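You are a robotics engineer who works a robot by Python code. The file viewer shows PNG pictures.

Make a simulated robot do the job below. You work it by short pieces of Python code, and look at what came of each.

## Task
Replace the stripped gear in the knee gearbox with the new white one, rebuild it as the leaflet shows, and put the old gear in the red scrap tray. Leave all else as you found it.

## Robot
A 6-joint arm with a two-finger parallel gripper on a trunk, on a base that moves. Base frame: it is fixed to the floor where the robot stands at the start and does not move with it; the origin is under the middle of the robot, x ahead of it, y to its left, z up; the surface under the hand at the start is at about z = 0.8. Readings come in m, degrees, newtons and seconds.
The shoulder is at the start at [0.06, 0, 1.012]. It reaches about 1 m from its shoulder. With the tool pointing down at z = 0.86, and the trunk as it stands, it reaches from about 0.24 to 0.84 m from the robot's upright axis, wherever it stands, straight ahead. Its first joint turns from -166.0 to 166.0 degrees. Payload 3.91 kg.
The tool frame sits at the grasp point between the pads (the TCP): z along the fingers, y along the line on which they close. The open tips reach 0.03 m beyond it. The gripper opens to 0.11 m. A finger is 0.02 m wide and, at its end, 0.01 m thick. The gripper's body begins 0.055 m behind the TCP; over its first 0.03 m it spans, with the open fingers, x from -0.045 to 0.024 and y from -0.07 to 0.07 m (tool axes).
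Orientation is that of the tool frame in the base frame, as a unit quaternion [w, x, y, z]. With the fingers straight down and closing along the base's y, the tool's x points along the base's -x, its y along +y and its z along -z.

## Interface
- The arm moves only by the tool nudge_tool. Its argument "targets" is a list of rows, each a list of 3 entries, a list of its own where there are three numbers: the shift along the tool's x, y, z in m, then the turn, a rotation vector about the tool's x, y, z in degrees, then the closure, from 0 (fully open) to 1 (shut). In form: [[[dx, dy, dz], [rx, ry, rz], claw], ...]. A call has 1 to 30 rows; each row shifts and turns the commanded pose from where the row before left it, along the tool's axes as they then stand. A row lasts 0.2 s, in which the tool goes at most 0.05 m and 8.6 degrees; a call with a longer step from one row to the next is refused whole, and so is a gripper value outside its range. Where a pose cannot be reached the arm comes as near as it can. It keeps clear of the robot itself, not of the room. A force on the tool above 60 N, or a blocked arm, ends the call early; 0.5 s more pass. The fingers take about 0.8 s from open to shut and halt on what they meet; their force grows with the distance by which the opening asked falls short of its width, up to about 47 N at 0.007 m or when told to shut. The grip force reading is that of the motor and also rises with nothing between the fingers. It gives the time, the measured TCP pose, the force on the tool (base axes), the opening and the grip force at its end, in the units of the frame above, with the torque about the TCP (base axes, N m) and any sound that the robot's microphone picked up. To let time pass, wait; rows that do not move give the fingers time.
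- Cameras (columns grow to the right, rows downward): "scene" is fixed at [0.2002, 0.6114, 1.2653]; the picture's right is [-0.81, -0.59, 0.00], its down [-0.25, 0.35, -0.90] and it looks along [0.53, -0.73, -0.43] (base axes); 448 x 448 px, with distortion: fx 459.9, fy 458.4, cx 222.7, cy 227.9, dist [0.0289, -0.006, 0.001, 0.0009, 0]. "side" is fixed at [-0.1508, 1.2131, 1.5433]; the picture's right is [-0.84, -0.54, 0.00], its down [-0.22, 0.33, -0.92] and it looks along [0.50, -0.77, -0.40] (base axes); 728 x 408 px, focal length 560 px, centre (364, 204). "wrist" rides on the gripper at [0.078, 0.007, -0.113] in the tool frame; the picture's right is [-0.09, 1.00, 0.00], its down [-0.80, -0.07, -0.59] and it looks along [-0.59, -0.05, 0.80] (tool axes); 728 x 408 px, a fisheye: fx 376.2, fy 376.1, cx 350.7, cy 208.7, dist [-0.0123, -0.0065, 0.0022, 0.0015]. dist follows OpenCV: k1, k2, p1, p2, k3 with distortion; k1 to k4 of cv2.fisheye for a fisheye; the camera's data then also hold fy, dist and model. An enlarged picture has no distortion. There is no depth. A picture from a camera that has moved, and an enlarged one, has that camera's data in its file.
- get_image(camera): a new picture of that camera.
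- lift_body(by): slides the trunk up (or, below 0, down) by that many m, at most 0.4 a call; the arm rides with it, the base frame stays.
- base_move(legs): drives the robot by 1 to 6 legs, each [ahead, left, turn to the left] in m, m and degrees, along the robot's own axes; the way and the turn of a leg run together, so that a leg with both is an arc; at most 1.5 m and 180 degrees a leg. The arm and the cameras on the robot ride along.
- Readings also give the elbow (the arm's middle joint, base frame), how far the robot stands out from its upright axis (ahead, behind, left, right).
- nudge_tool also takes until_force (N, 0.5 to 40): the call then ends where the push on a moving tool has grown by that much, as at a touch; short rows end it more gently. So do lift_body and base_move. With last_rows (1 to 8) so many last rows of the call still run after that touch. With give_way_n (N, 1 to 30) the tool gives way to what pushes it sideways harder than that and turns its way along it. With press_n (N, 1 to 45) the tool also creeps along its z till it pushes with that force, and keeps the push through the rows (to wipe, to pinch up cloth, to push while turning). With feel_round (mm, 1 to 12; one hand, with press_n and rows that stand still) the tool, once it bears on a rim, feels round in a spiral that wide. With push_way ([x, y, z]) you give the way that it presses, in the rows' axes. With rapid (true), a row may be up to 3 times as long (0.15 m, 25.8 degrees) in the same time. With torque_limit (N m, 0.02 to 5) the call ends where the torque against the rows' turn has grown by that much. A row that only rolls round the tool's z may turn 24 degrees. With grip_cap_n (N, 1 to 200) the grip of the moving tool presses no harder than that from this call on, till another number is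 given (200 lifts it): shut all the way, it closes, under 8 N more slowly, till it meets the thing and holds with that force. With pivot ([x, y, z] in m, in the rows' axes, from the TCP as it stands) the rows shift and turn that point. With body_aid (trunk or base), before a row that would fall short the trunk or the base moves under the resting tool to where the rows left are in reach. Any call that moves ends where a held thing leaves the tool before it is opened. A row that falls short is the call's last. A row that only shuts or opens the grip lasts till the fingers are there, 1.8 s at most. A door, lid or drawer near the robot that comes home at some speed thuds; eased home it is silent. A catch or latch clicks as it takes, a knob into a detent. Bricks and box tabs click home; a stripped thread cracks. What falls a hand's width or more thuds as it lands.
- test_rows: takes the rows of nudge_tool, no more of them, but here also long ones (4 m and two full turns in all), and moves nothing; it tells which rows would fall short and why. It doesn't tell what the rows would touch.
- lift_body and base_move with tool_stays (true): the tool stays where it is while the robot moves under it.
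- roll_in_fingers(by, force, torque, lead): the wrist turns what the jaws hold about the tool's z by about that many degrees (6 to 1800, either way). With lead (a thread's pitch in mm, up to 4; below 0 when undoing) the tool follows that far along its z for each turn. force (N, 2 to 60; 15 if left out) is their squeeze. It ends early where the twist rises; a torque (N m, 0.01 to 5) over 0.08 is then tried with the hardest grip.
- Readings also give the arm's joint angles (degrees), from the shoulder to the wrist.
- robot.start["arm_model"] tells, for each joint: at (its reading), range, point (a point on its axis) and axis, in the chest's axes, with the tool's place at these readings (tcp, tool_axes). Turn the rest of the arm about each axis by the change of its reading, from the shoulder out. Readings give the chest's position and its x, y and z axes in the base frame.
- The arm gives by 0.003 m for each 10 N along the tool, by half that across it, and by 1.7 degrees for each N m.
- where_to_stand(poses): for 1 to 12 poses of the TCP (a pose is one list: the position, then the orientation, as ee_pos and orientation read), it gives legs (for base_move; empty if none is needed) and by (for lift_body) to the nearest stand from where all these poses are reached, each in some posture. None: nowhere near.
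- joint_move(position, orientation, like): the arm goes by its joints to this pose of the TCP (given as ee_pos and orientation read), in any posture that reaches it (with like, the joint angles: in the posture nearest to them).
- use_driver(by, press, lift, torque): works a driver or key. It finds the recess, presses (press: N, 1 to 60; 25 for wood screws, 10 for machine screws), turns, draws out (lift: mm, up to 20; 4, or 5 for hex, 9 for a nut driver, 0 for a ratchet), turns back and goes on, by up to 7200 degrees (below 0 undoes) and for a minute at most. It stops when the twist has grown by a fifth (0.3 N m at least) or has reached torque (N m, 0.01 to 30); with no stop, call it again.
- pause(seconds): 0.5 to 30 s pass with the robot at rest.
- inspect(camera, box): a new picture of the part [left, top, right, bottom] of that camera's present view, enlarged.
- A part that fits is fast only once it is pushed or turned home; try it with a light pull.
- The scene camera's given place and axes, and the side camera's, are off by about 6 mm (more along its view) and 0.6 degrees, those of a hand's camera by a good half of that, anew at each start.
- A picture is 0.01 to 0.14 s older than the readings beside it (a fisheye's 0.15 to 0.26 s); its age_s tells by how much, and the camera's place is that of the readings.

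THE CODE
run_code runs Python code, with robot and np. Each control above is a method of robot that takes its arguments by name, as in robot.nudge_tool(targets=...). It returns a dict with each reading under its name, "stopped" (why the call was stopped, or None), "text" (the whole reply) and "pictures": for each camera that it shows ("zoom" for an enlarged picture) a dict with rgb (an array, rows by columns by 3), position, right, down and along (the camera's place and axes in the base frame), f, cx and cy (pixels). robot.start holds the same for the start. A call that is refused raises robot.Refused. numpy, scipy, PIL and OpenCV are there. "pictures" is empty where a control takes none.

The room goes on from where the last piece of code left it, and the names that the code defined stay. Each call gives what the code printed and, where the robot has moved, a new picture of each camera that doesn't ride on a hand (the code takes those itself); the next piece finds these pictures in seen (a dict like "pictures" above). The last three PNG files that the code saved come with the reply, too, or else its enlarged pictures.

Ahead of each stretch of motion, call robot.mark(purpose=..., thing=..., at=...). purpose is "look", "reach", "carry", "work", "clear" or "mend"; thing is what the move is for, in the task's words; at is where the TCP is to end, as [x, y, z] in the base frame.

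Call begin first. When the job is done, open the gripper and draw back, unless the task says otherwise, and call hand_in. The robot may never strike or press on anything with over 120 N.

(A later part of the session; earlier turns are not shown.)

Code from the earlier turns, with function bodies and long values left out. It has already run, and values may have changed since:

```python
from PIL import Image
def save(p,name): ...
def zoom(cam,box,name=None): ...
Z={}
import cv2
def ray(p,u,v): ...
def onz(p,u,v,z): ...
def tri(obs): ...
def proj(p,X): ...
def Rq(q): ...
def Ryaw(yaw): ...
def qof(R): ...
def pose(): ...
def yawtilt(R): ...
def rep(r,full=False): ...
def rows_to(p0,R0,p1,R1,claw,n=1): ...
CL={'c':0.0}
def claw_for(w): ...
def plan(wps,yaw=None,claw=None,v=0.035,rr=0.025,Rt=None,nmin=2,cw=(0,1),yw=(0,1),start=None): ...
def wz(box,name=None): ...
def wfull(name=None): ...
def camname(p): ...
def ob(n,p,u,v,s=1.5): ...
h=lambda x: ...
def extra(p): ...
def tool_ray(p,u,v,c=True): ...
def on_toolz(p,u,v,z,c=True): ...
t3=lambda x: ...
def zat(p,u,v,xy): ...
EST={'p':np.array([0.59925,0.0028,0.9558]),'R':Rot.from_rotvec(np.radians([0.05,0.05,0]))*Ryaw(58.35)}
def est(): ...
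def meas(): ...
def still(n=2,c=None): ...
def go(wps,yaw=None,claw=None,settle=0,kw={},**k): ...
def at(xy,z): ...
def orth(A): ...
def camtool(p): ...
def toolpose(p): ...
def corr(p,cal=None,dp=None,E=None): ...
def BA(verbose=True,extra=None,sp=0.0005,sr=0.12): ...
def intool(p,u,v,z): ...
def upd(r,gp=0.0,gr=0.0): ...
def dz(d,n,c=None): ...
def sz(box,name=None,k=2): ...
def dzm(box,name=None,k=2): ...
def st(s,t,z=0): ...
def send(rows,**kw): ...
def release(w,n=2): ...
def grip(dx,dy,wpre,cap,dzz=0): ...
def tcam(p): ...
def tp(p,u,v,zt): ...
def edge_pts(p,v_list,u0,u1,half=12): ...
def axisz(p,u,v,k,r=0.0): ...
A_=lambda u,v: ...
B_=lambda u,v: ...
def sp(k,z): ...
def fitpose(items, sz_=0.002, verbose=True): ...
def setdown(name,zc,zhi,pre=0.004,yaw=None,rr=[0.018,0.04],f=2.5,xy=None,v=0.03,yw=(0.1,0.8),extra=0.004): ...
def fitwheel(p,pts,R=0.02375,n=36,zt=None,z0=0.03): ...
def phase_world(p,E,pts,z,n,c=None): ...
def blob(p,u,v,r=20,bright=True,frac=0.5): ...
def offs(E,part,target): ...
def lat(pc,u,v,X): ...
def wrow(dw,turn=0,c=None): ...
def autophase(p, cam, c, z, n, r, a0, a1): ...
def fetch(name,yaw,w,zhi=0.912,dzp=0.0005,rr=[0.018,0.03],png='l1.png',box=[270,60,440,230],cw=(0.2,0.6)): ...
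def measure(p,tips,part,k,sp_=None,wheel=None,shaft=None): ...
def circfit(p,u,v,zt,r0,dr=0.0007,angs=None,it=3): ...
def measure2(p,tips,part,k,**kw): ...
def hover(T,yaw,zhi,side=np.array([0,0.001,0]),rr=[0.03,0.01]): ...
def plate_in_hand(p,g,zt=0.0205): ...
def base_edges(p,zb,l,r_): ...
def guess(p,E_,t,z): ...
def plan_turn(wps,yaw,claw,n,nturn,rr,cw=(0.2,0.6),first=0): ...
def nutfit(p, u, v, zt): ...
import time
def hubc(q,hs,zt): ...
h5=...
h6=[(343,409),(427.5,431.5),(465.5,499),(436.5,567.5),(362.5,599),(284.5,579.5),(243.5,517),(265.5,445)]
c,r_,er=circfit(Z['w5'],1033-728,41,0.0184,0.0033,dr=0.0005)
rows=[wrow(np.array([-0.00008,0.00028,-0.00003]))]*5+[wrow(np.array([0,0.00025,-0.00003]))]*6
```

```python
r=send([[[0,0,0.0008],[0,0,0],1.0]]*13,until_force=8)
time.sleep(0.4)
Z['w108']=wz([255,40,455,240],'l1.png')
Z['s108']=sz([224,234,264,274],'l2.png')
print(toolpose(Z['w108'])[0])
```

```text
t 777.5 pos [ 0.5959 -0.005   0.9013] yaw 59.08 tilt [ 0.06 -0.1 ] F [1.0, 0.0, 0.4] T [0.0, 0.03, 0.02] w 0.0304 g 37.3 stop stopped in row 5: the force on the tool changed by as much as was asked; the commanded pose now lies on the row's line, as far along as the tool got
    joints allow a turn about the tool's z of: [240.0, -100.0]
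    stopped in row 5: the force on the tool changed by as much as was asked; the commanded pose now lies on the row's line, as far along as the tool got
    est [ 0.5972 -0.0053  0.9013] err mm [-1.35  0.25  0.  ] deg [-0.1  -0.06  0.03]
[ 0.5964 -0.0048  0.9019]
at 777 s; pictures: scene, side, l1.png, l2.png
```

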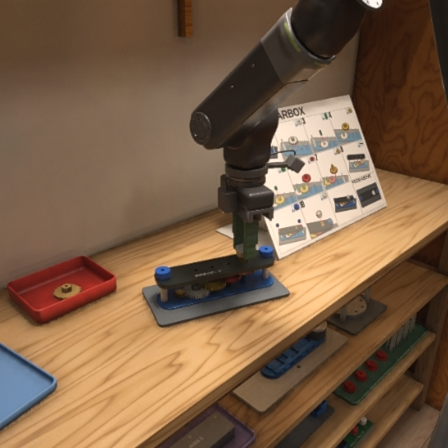

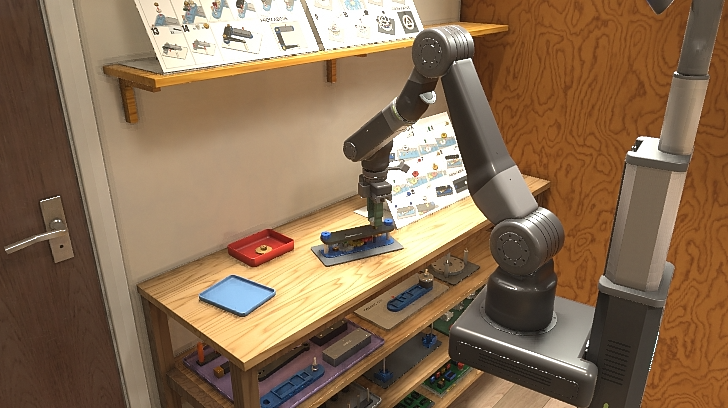

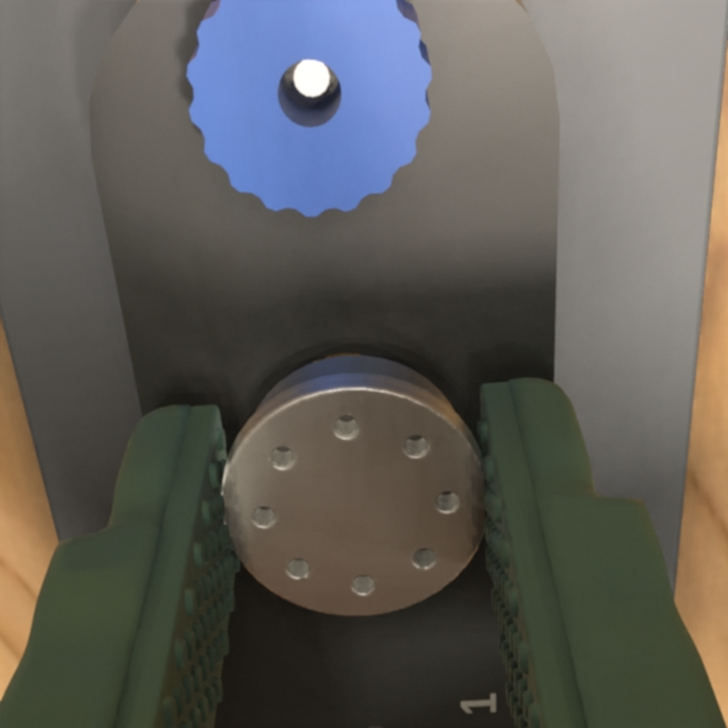

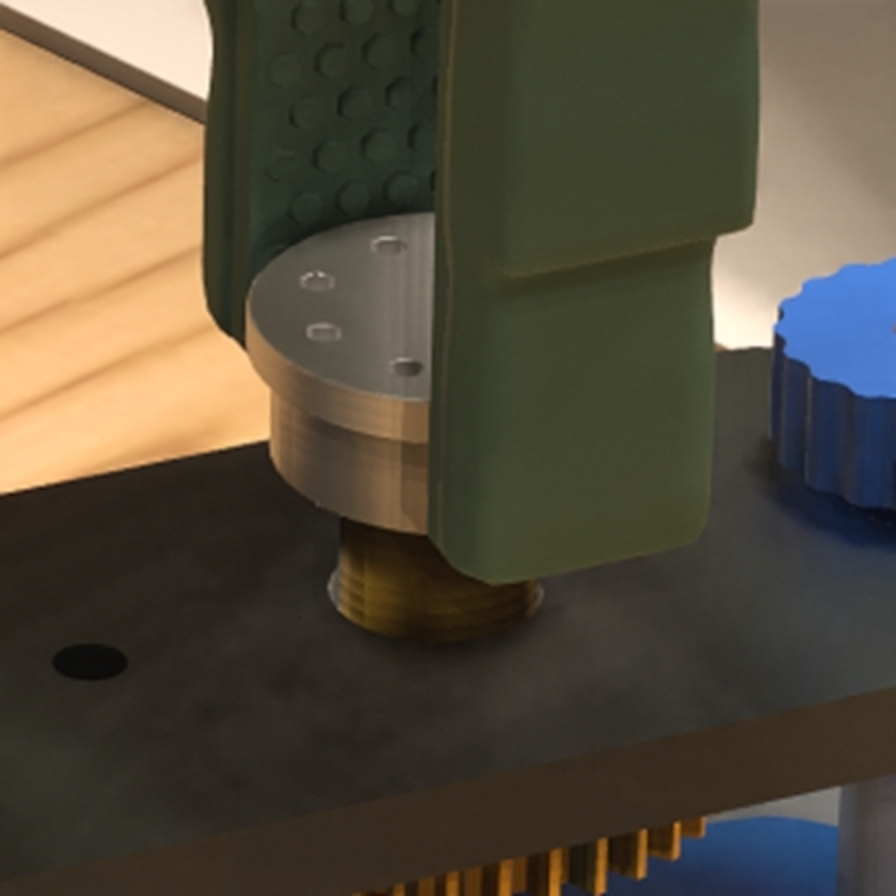

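```python
robot.mark(purpose='work',thing='output hub',at=[float(x) for x in sp('4',0.8927)])
r=robot.nudge_tool(targets=still(3,1.0),press_n=20,feel_round=3);rep(r,True)
time.sleep(0.4)
Z['w109']=wz([255,40,455,240],'l1.png')
Z['s109']=sz([224,234,264,274],'l2.png')
print(toolpose(Z['w109'])[0])
```

```text
t 783.5 pos [ 0.5978 -0.0063  0.8928] yaw 59.18 tilt [-0.1   0.87] F [-1.5, 0.6, 2.5] T [0.0, 0.06, 0.01] w 0.0304 g 37.0 stop stopped in row 3: it sank and bears again, or is held from two sides; the commanded pose is now the measured one
    t: 783.5
    ee_pos: [0.5978, -0.0063, 0.8928]
    orientation: [0.003, -0.494, 0.87, 0.007]
    ft_force: [-1.5, 0.6, 2.5]
    mean force: [-0.62, -0.26, 7.9]
    wrist_torque: [0.0, 0.06, 0.01]
    width: 0.0304
    grip_force: 37.0
    joint angles: [11.3, 41.3, 0.0, 88.2, 1.1, 50.8, -71.1]
    elbow: [0.3716, 0.1026, 1.3672]
    joints allow a turn about the tool's z of: [240.0, -100.0]
    the tool went since the first touch: [0.0018, -0.0012, -0.0087]
    trunk travel left (down, up): [-0.427, 0.113]
    robot x, y, heading: [0.068, 0.1495, 0.3]
    stands out: [0.596, 0.28, 0.28, 0.28]
    chest position: [0.0686, 0.1485, 1.0124]
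    chest axes: [[1.0, 0.0027, -0.0009], [-0.0027, 1.0, 0.0004], [0.0009, -0.0003, 1.0]]
    heard: snap
    stopped in row 3: it sank and bears again, or is held from two sides; the commanded pose is now the measured one
[ 0.5979 -0.006   0.8933]
at 784 s; pictures: scene, side, l1.png, l2.png
```

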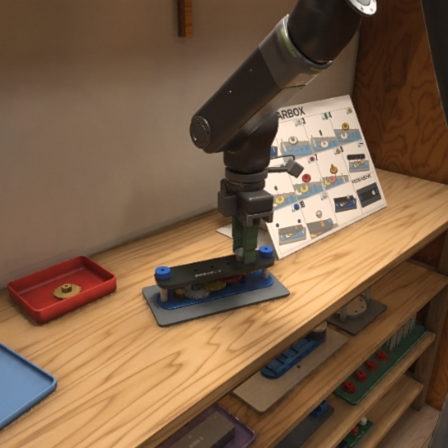

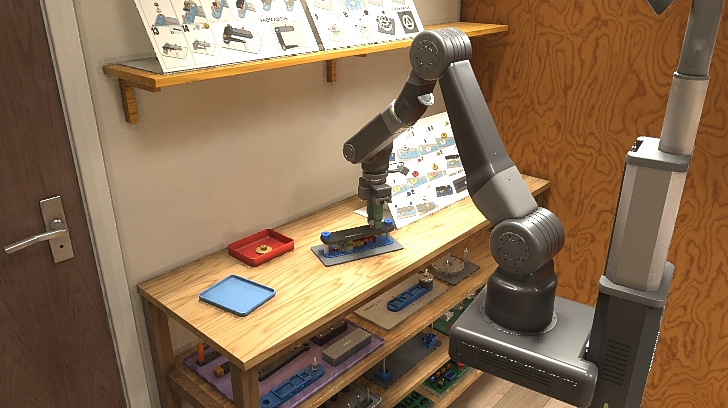

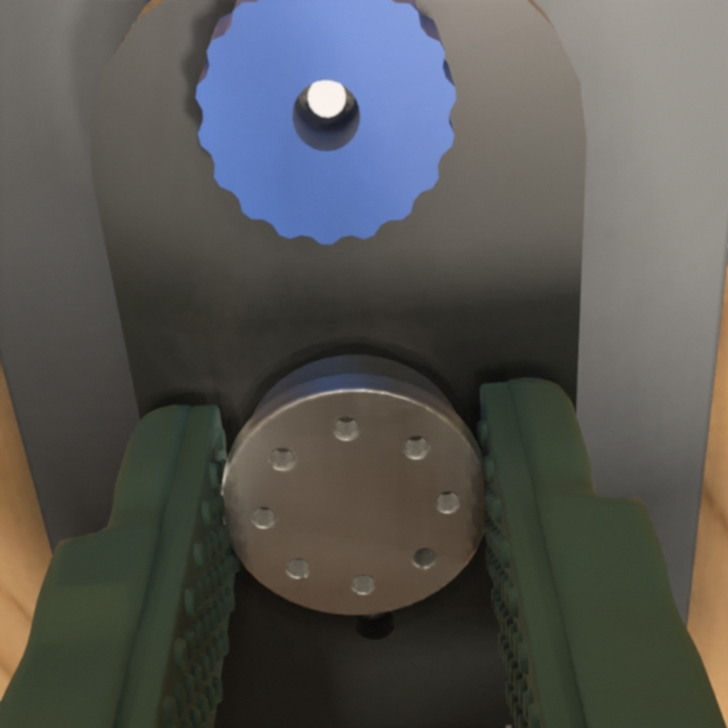

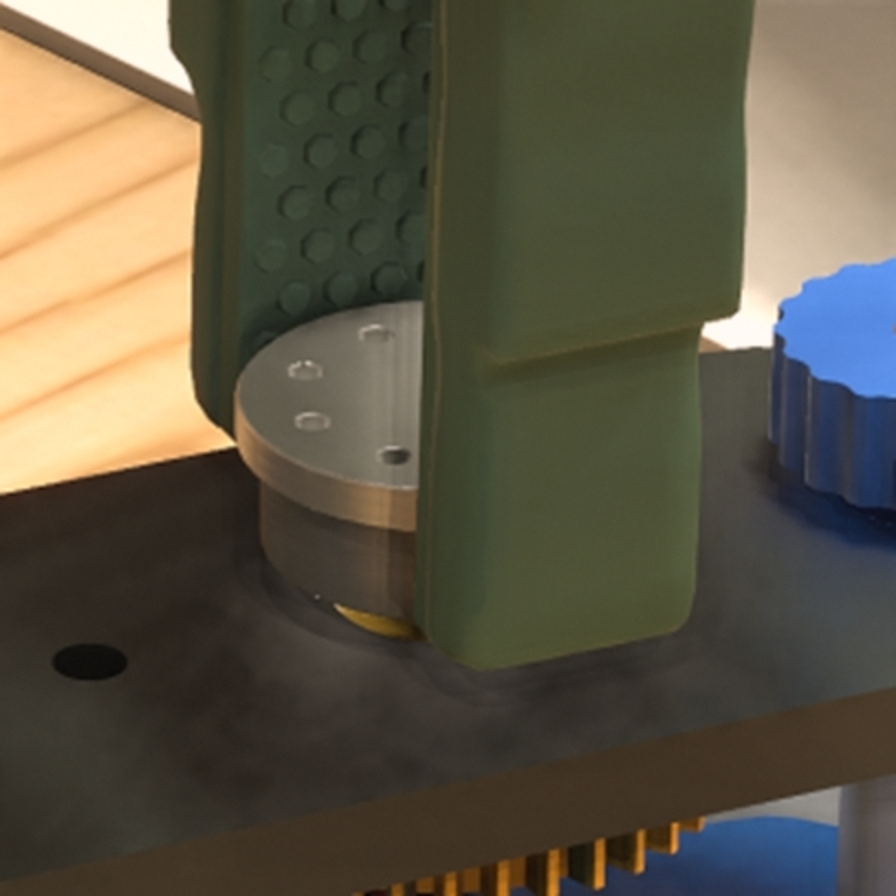

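```python
E=toolpose(Z['w109']);EST['p']=E[0].copy();EST['R']=E[1];CL['c']=1.0
r=send([[[0,0,-0.0003],[0,0,0],1.0]]*13,until_force=5)
time.sleep(0.4)
Z['s110']=sz([224,234,264,274],'l2.png')
```

```text
t 786.3 pos [ 0.5977 -0.0067  0.8947] yaw 59.18 tilt [-0.31  1.01] F [-1.9, 0.5, -2.2] T [-0.01, 0.14, -0.02] w 0.0304 g 36.9 stop None
    joints allow a turn about the tool's z of: [240.0, -100.0]
    est [ 0.5979 -0.006   0.8972] err mm [-0.2  -0.68 -2.52] deg [ 0.1   0.19 -0.01]
at 786 s; pictures: scene, side, l2.png
```

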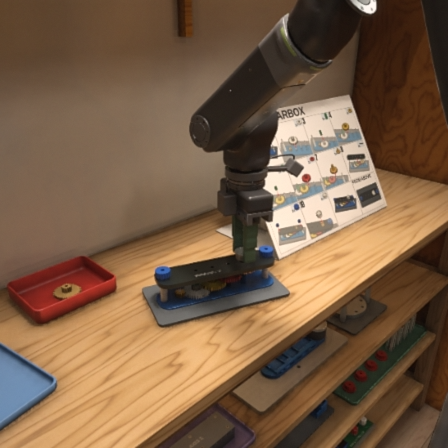

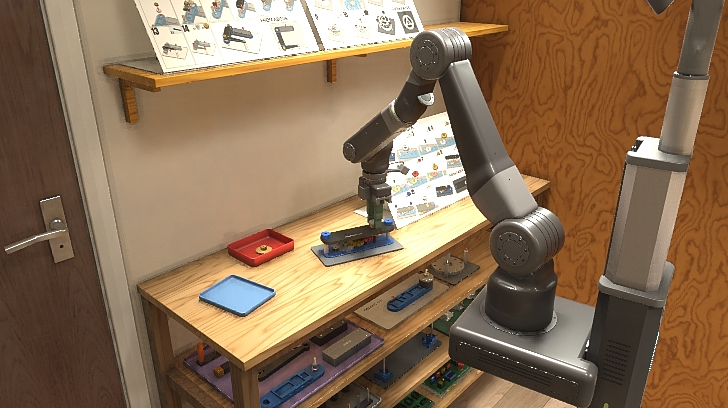

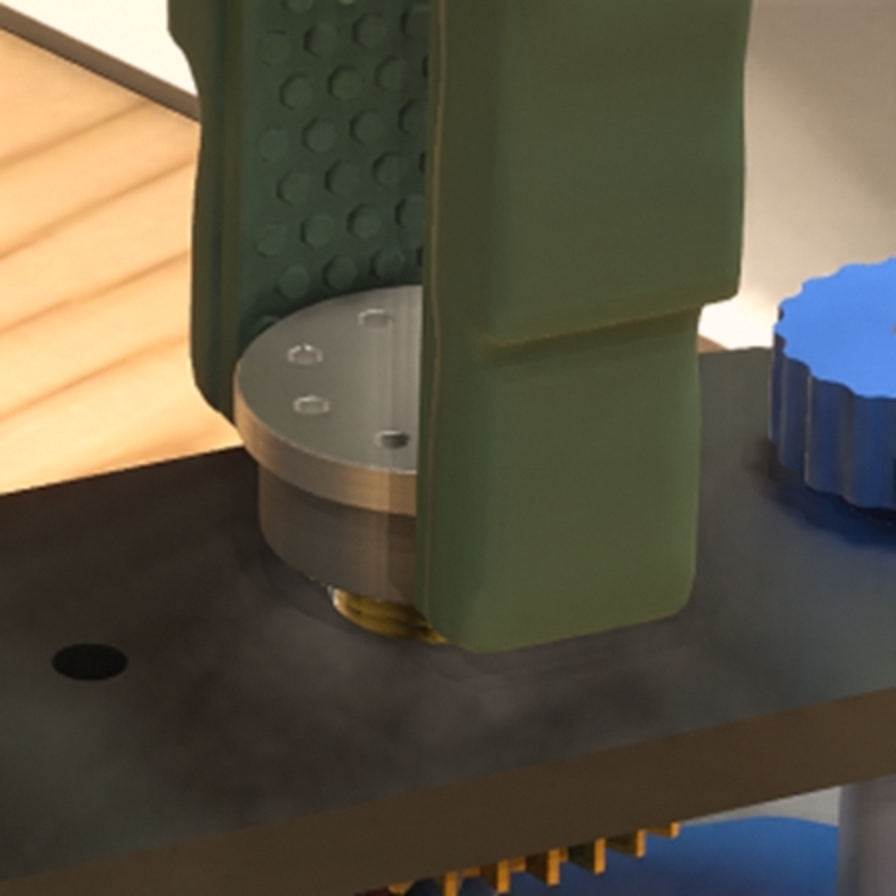

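```python
r=send([[[0,0,0.0008],[0,0,0],1.0]]*4)
T=np.array([0.53,0.03,1.00])
robot.mark(purpose='clear',thing='output hub',at=[float(x) for x in T])
c=claw_for(0.046);CL['c']=c
rows=[[[0,0,0],[0,0,0],c]]+plan([at(est()[0],0.96),T],59.05,claw_for(0.08),start=est(),rr=0.03,v=0.025,cw=(0.3,1),yw=(0.2,1))
r=send(rows+still(2,rows[-1][2]))
Z['sf1']=sz([140,240,215,315]);Z['sf2']=sz([210,230,285,305])
a=np.hstack([Z['s1']['rgb'],Z['s2']['rgb']]);b=np.hstack([Z['sf1']['rgb'],Z['sf2']['rgb']])
Image.fromarray(np.vstack([a,b])).resize((1344,1344),Image.BICUBIC).save('l1.png')
Z['df']=dzm([297,202,418,270])
Image.fromarray(np.vstack([Z['d1']['rgb'],Z['df']['rgb']])).resize((1456,1632),Image.BICUBIC).save('l2.png')
Z['wf']=wfull('l3.png')
```

```text
t 787.3 pos [ 0.5979 -0.0052  0.8925] yaw 59.24 tilt [-0.15  0.97] F [-2.9, 1.7, -0.6] T [0.01, 0.13, 0.02] w 0.0304 g 37.1 stop None
    joints allow a turn about the tool's z of: [240.0, -100.0]
    est [ 0.5979 -0.006   0.894 ] err mm [ 0.01  0.77 -1.52] deg [0.06 0.03 0.05]
t 790.3 pos [0.5307 0.0281 0.9999] yaw 59.23 tilt [0.1  0.06] F [-0.1, -0.6, -1.3] T [0.03, -0.02, -0.04] w 0.0803 g 0.1 stop None
    mean force: [0.01, -0.08, -0.09]
    joints allow a turn about the tool's z of: [240.0, -100.0]
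    est [0.53 0.03 1.  ] err mm [ 0.7 -1.9 -0.1] deg [ 0.06 -0.1   0.18]
at 790 s; pictures: scene, side, l1.png, l2.png, l3.png
```

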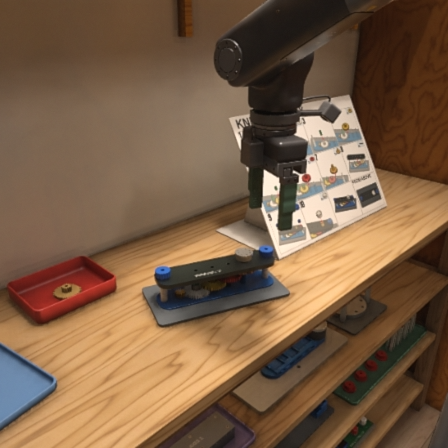

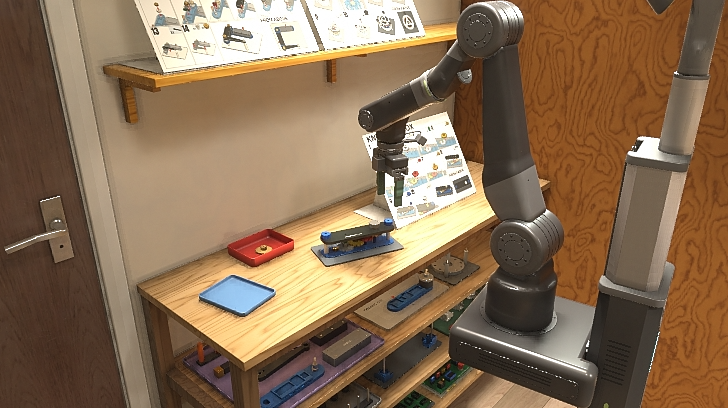

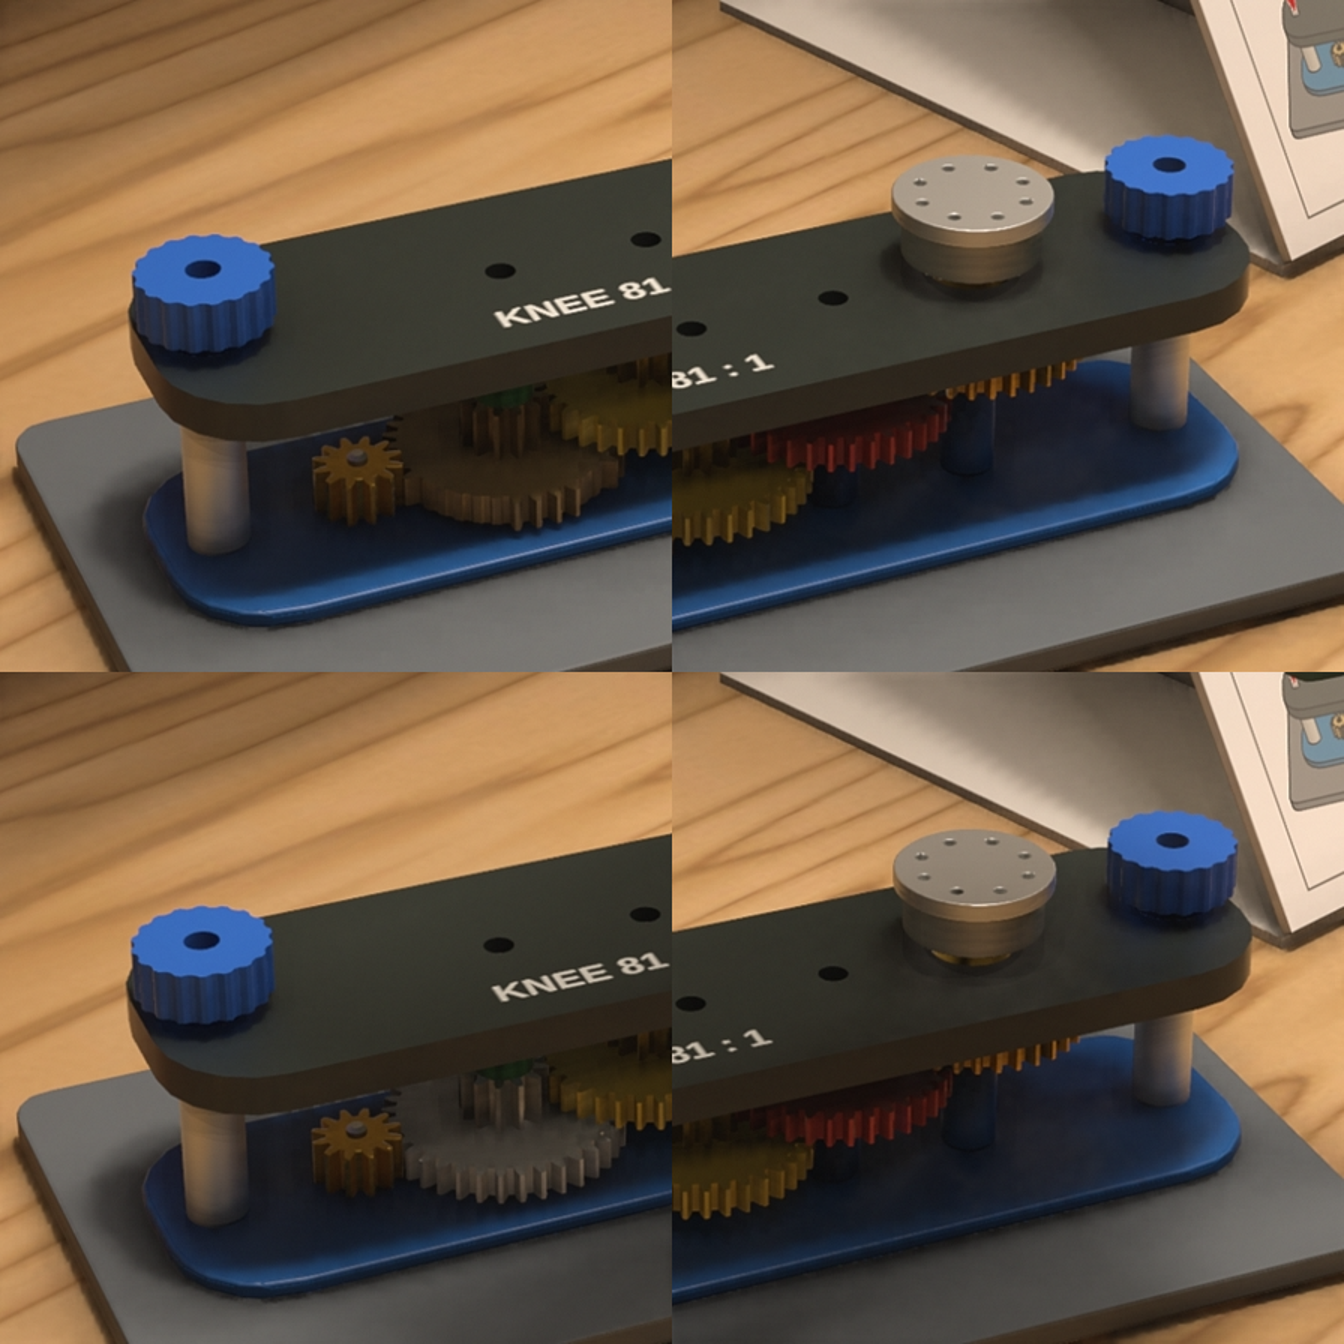

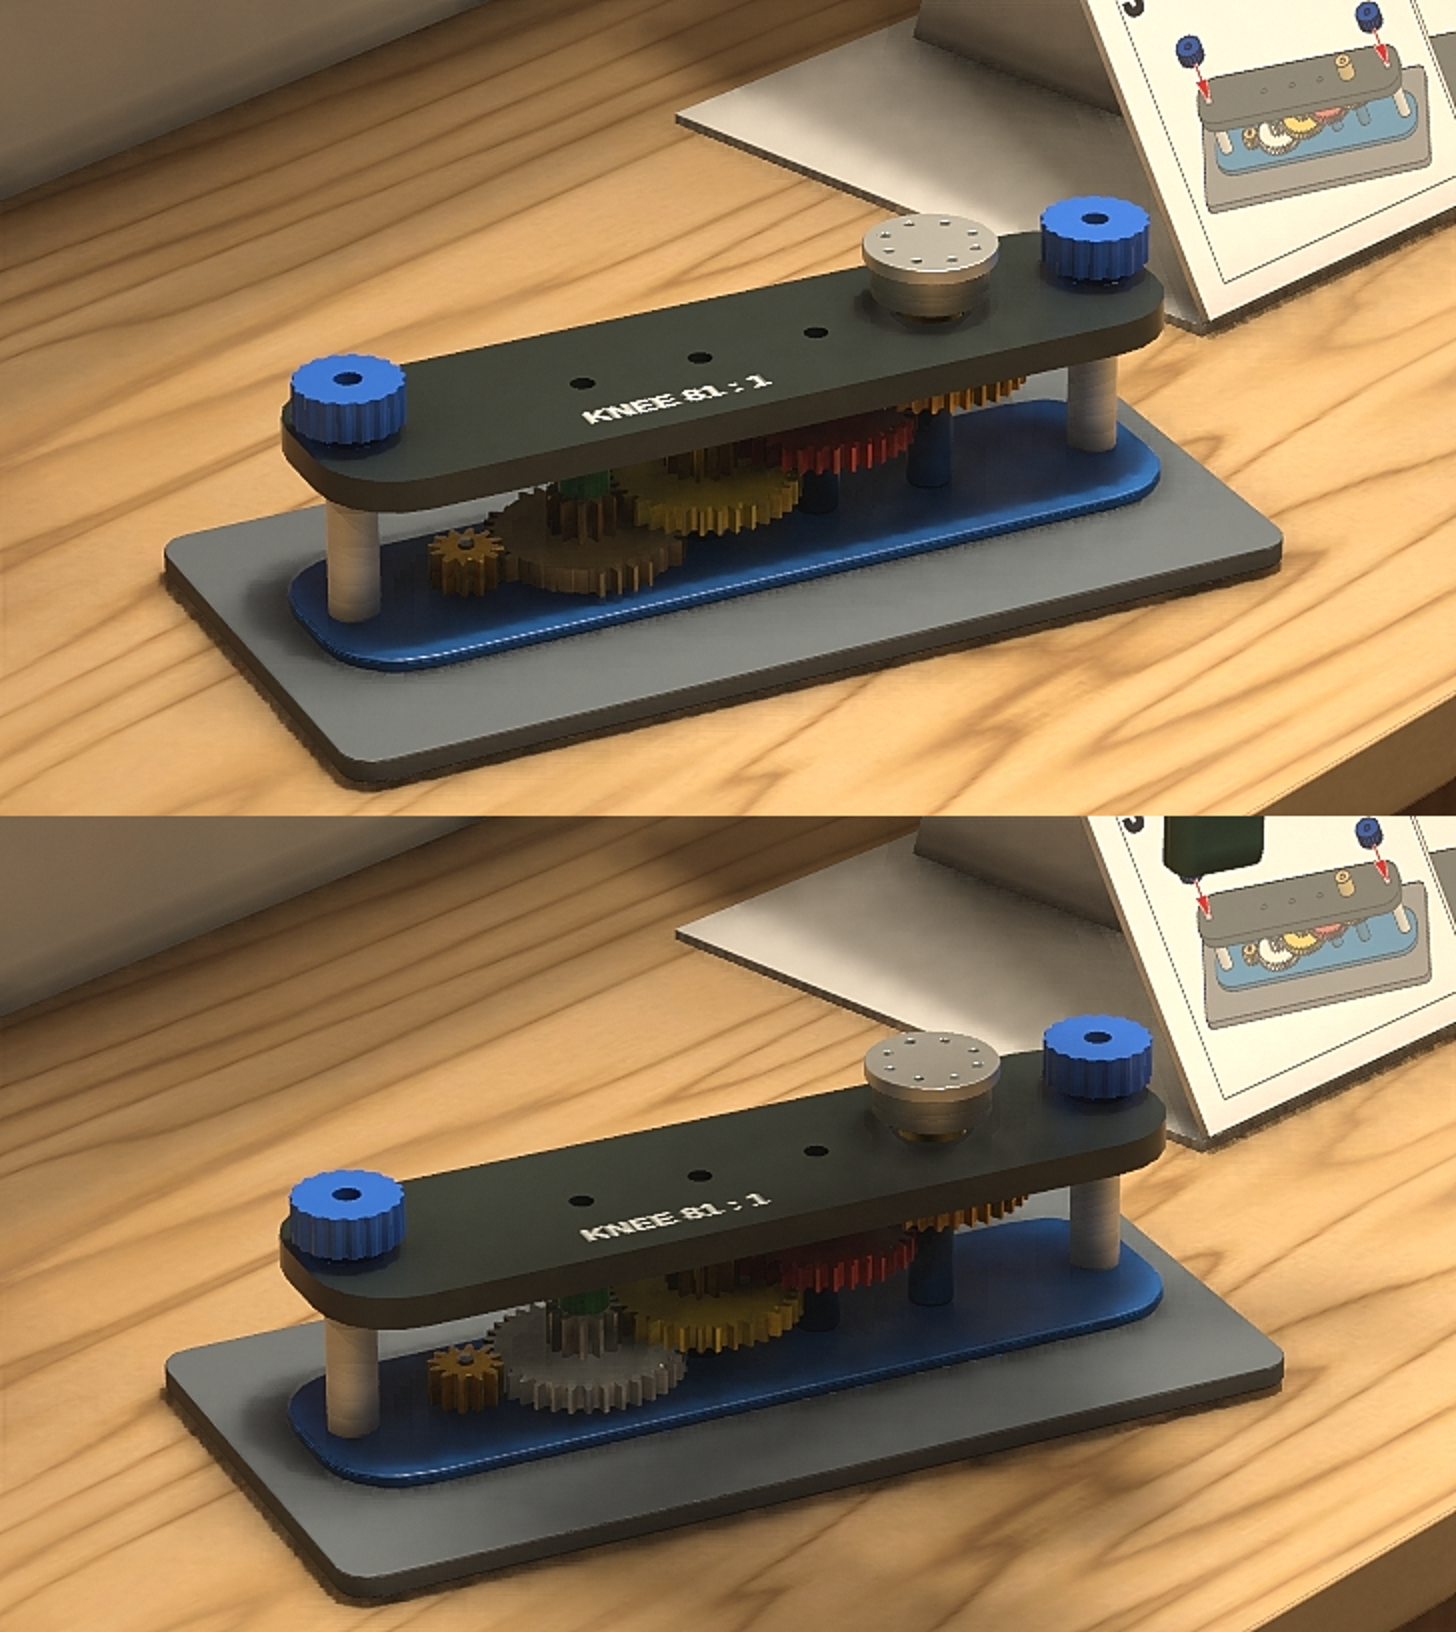

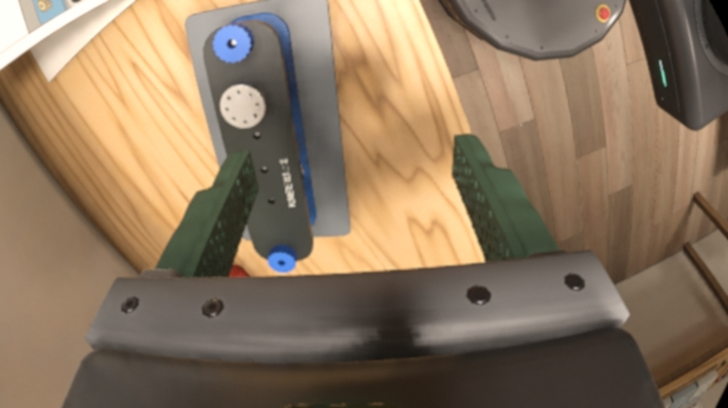

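```python
a=robot.start['pictures']['side']['rgb'];b=robot.get_image(camera='side')['pictures']['side']['rgb']
Image.fromarray(np.vstack([a,b])).resize((1456,1632),Image.BICUBIC).save('l1.png')
t=sz([0,235,130,335]);l=sz([220,85,395,260])
Image.fromarray(np.hstack([np.array(Image.fromarray(t['rgb']).resize((896,int(896*t['rgb'].shape[0]/t['rgb'].shape[1])),Image.BICUBIC))])).save('l2.png')
Image.fromarray(l['rgb']).resize((896,896),Image.BICUBIC).save('l3.png')
# hub height against the plate, before and now
def shift(A,B,box):
    x0,y0,x1,y1=box
    g=lambda I:cv2.resize(I['rgb'].astype(np.float32).mean(2),None,fx=6,fy=6,interpolation=cv2.INTER_CUBIC)
    ga,gb=g(A),g(B);T_=ga[y0*6:y1*6,x0*6:x1*6];S=gb[y0*6-36:y1*6+36,x0*6-36:x1*6+36]
    m=cv2.matchTemplate(S,T_,cv2.TM_CCOEFF_NORMED);j=np.unravel_index(m.argmax(),m.shape);return (j[1]-36)/6,(j[0]-36)/6
print('hub',shift(Z['s2'],Z['sf2'],[142,118,260,160]),'nutB',shift(Z['s2'],Z['sf2'],[312,100,350,120]),'hole',shift(Z['s2'],Z['sf2'],[92,188,124,210]),'pillar foot',shift(Z['s2'],Z['sf2'],[300,265,350,295]),'post foot',shift(Z['s2'],Z['sf2'],[175,295,220,322]),'px/mm',Z['s2']['f']/870)
```

```text
hub (np.float64(1.5), np.float64(1.6666666666666667)) nutB (np.float64(2.1666666666666665), np.float64(2.5)) hole (np.float64(0.0), np.float64(2.3333333333333335)) pillar foot (np.float64(2.3333333333333335), np.float64(2.1666666666666665)) post foot (np.float64(1.3333333333333333), np.float64(2.0)) px/mm 3.1528735632183906
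at 790 s; pictures: l1.png, l2.png, l3.png
```

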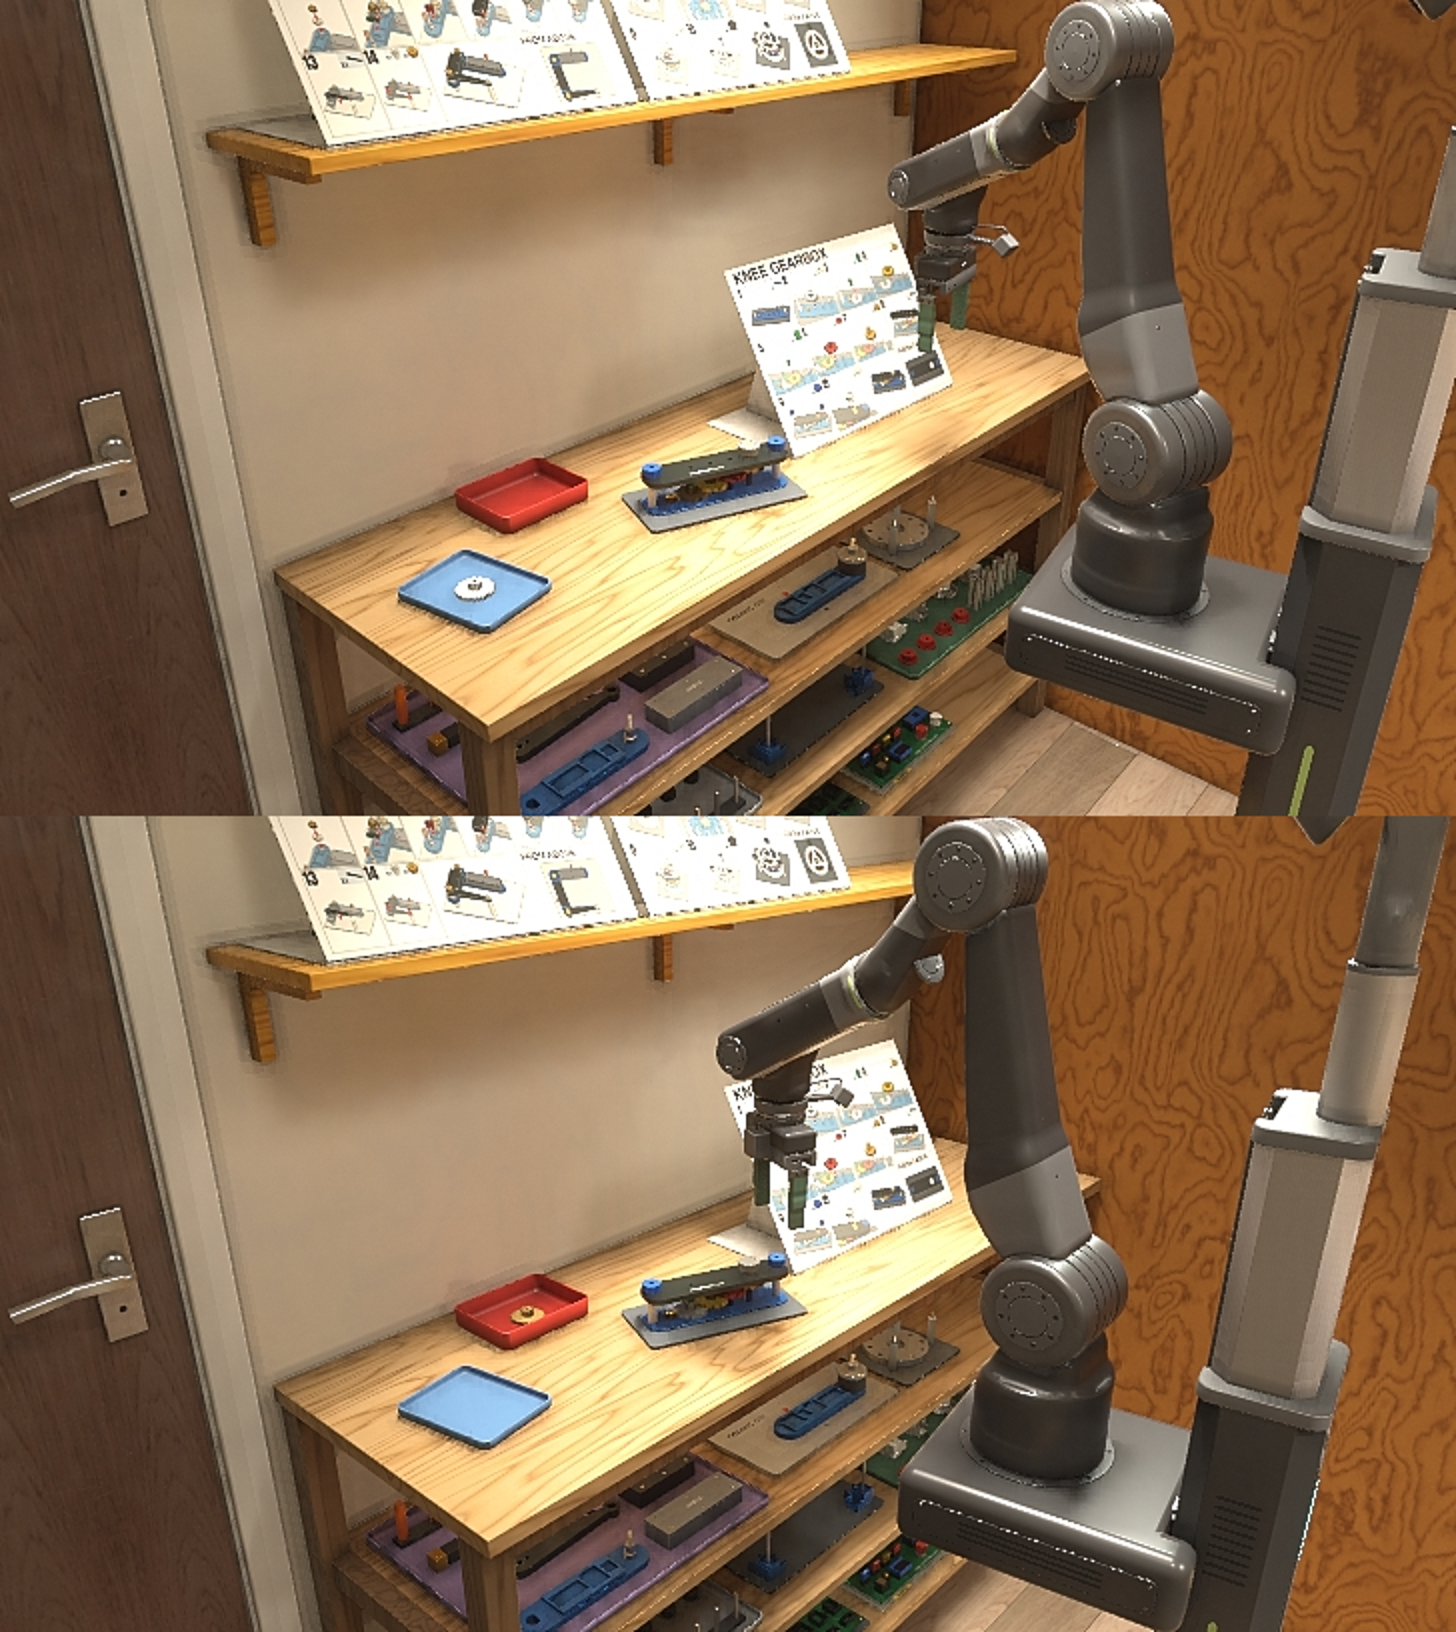

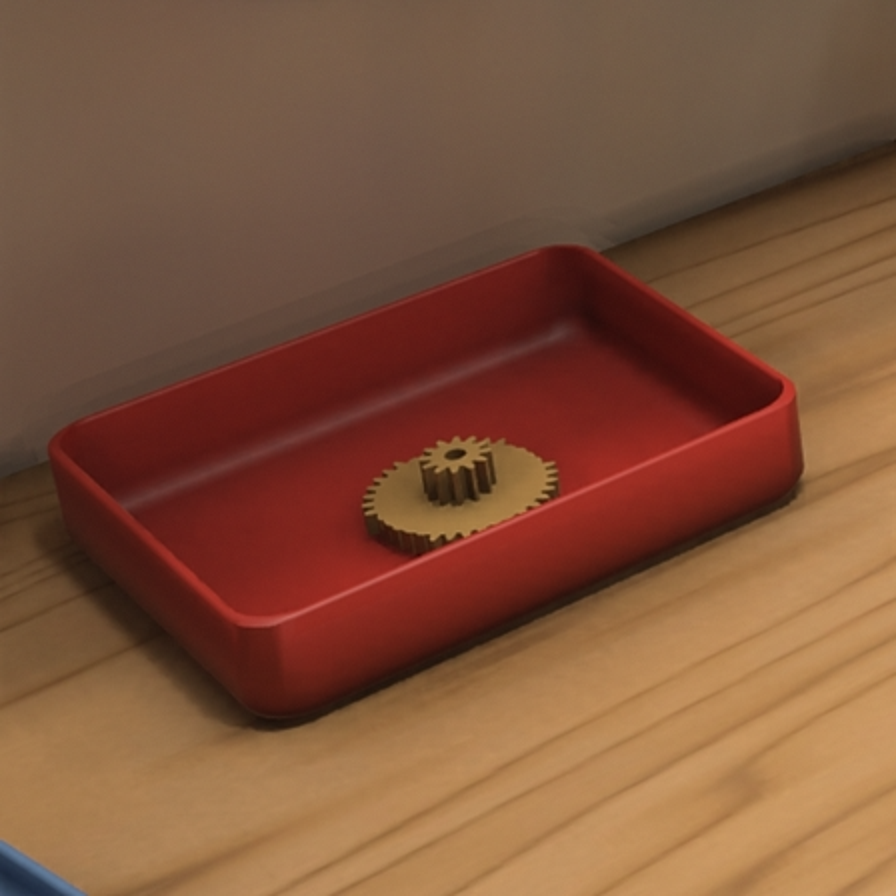

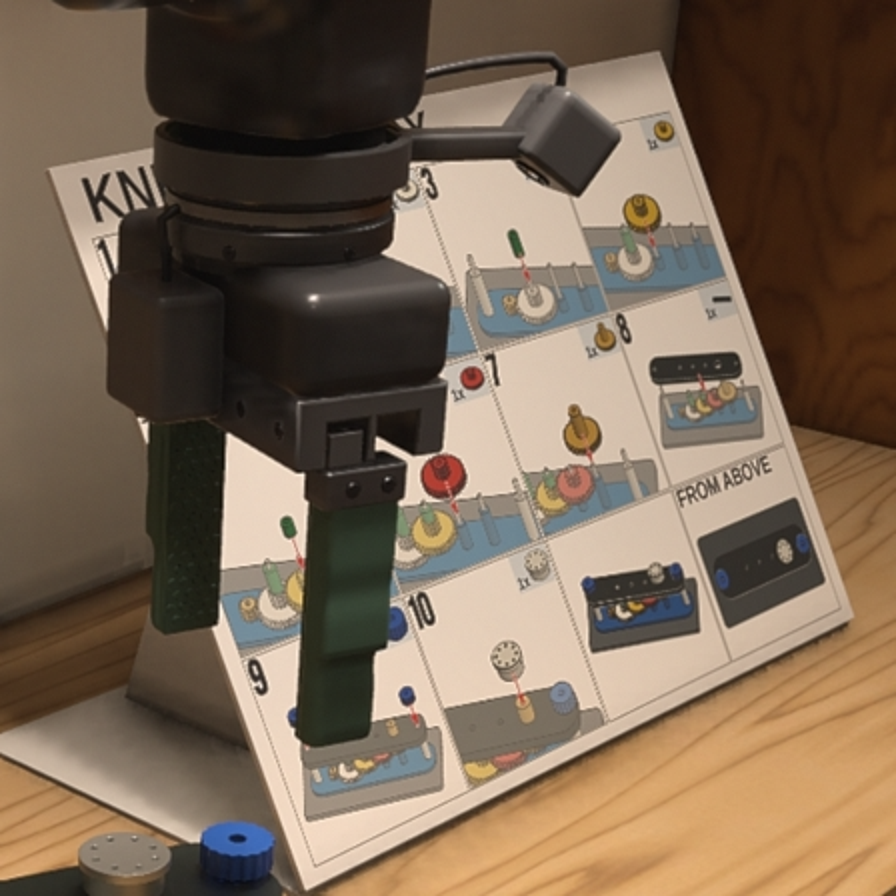

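Request:
hand_in()

```text
Handed in.
```

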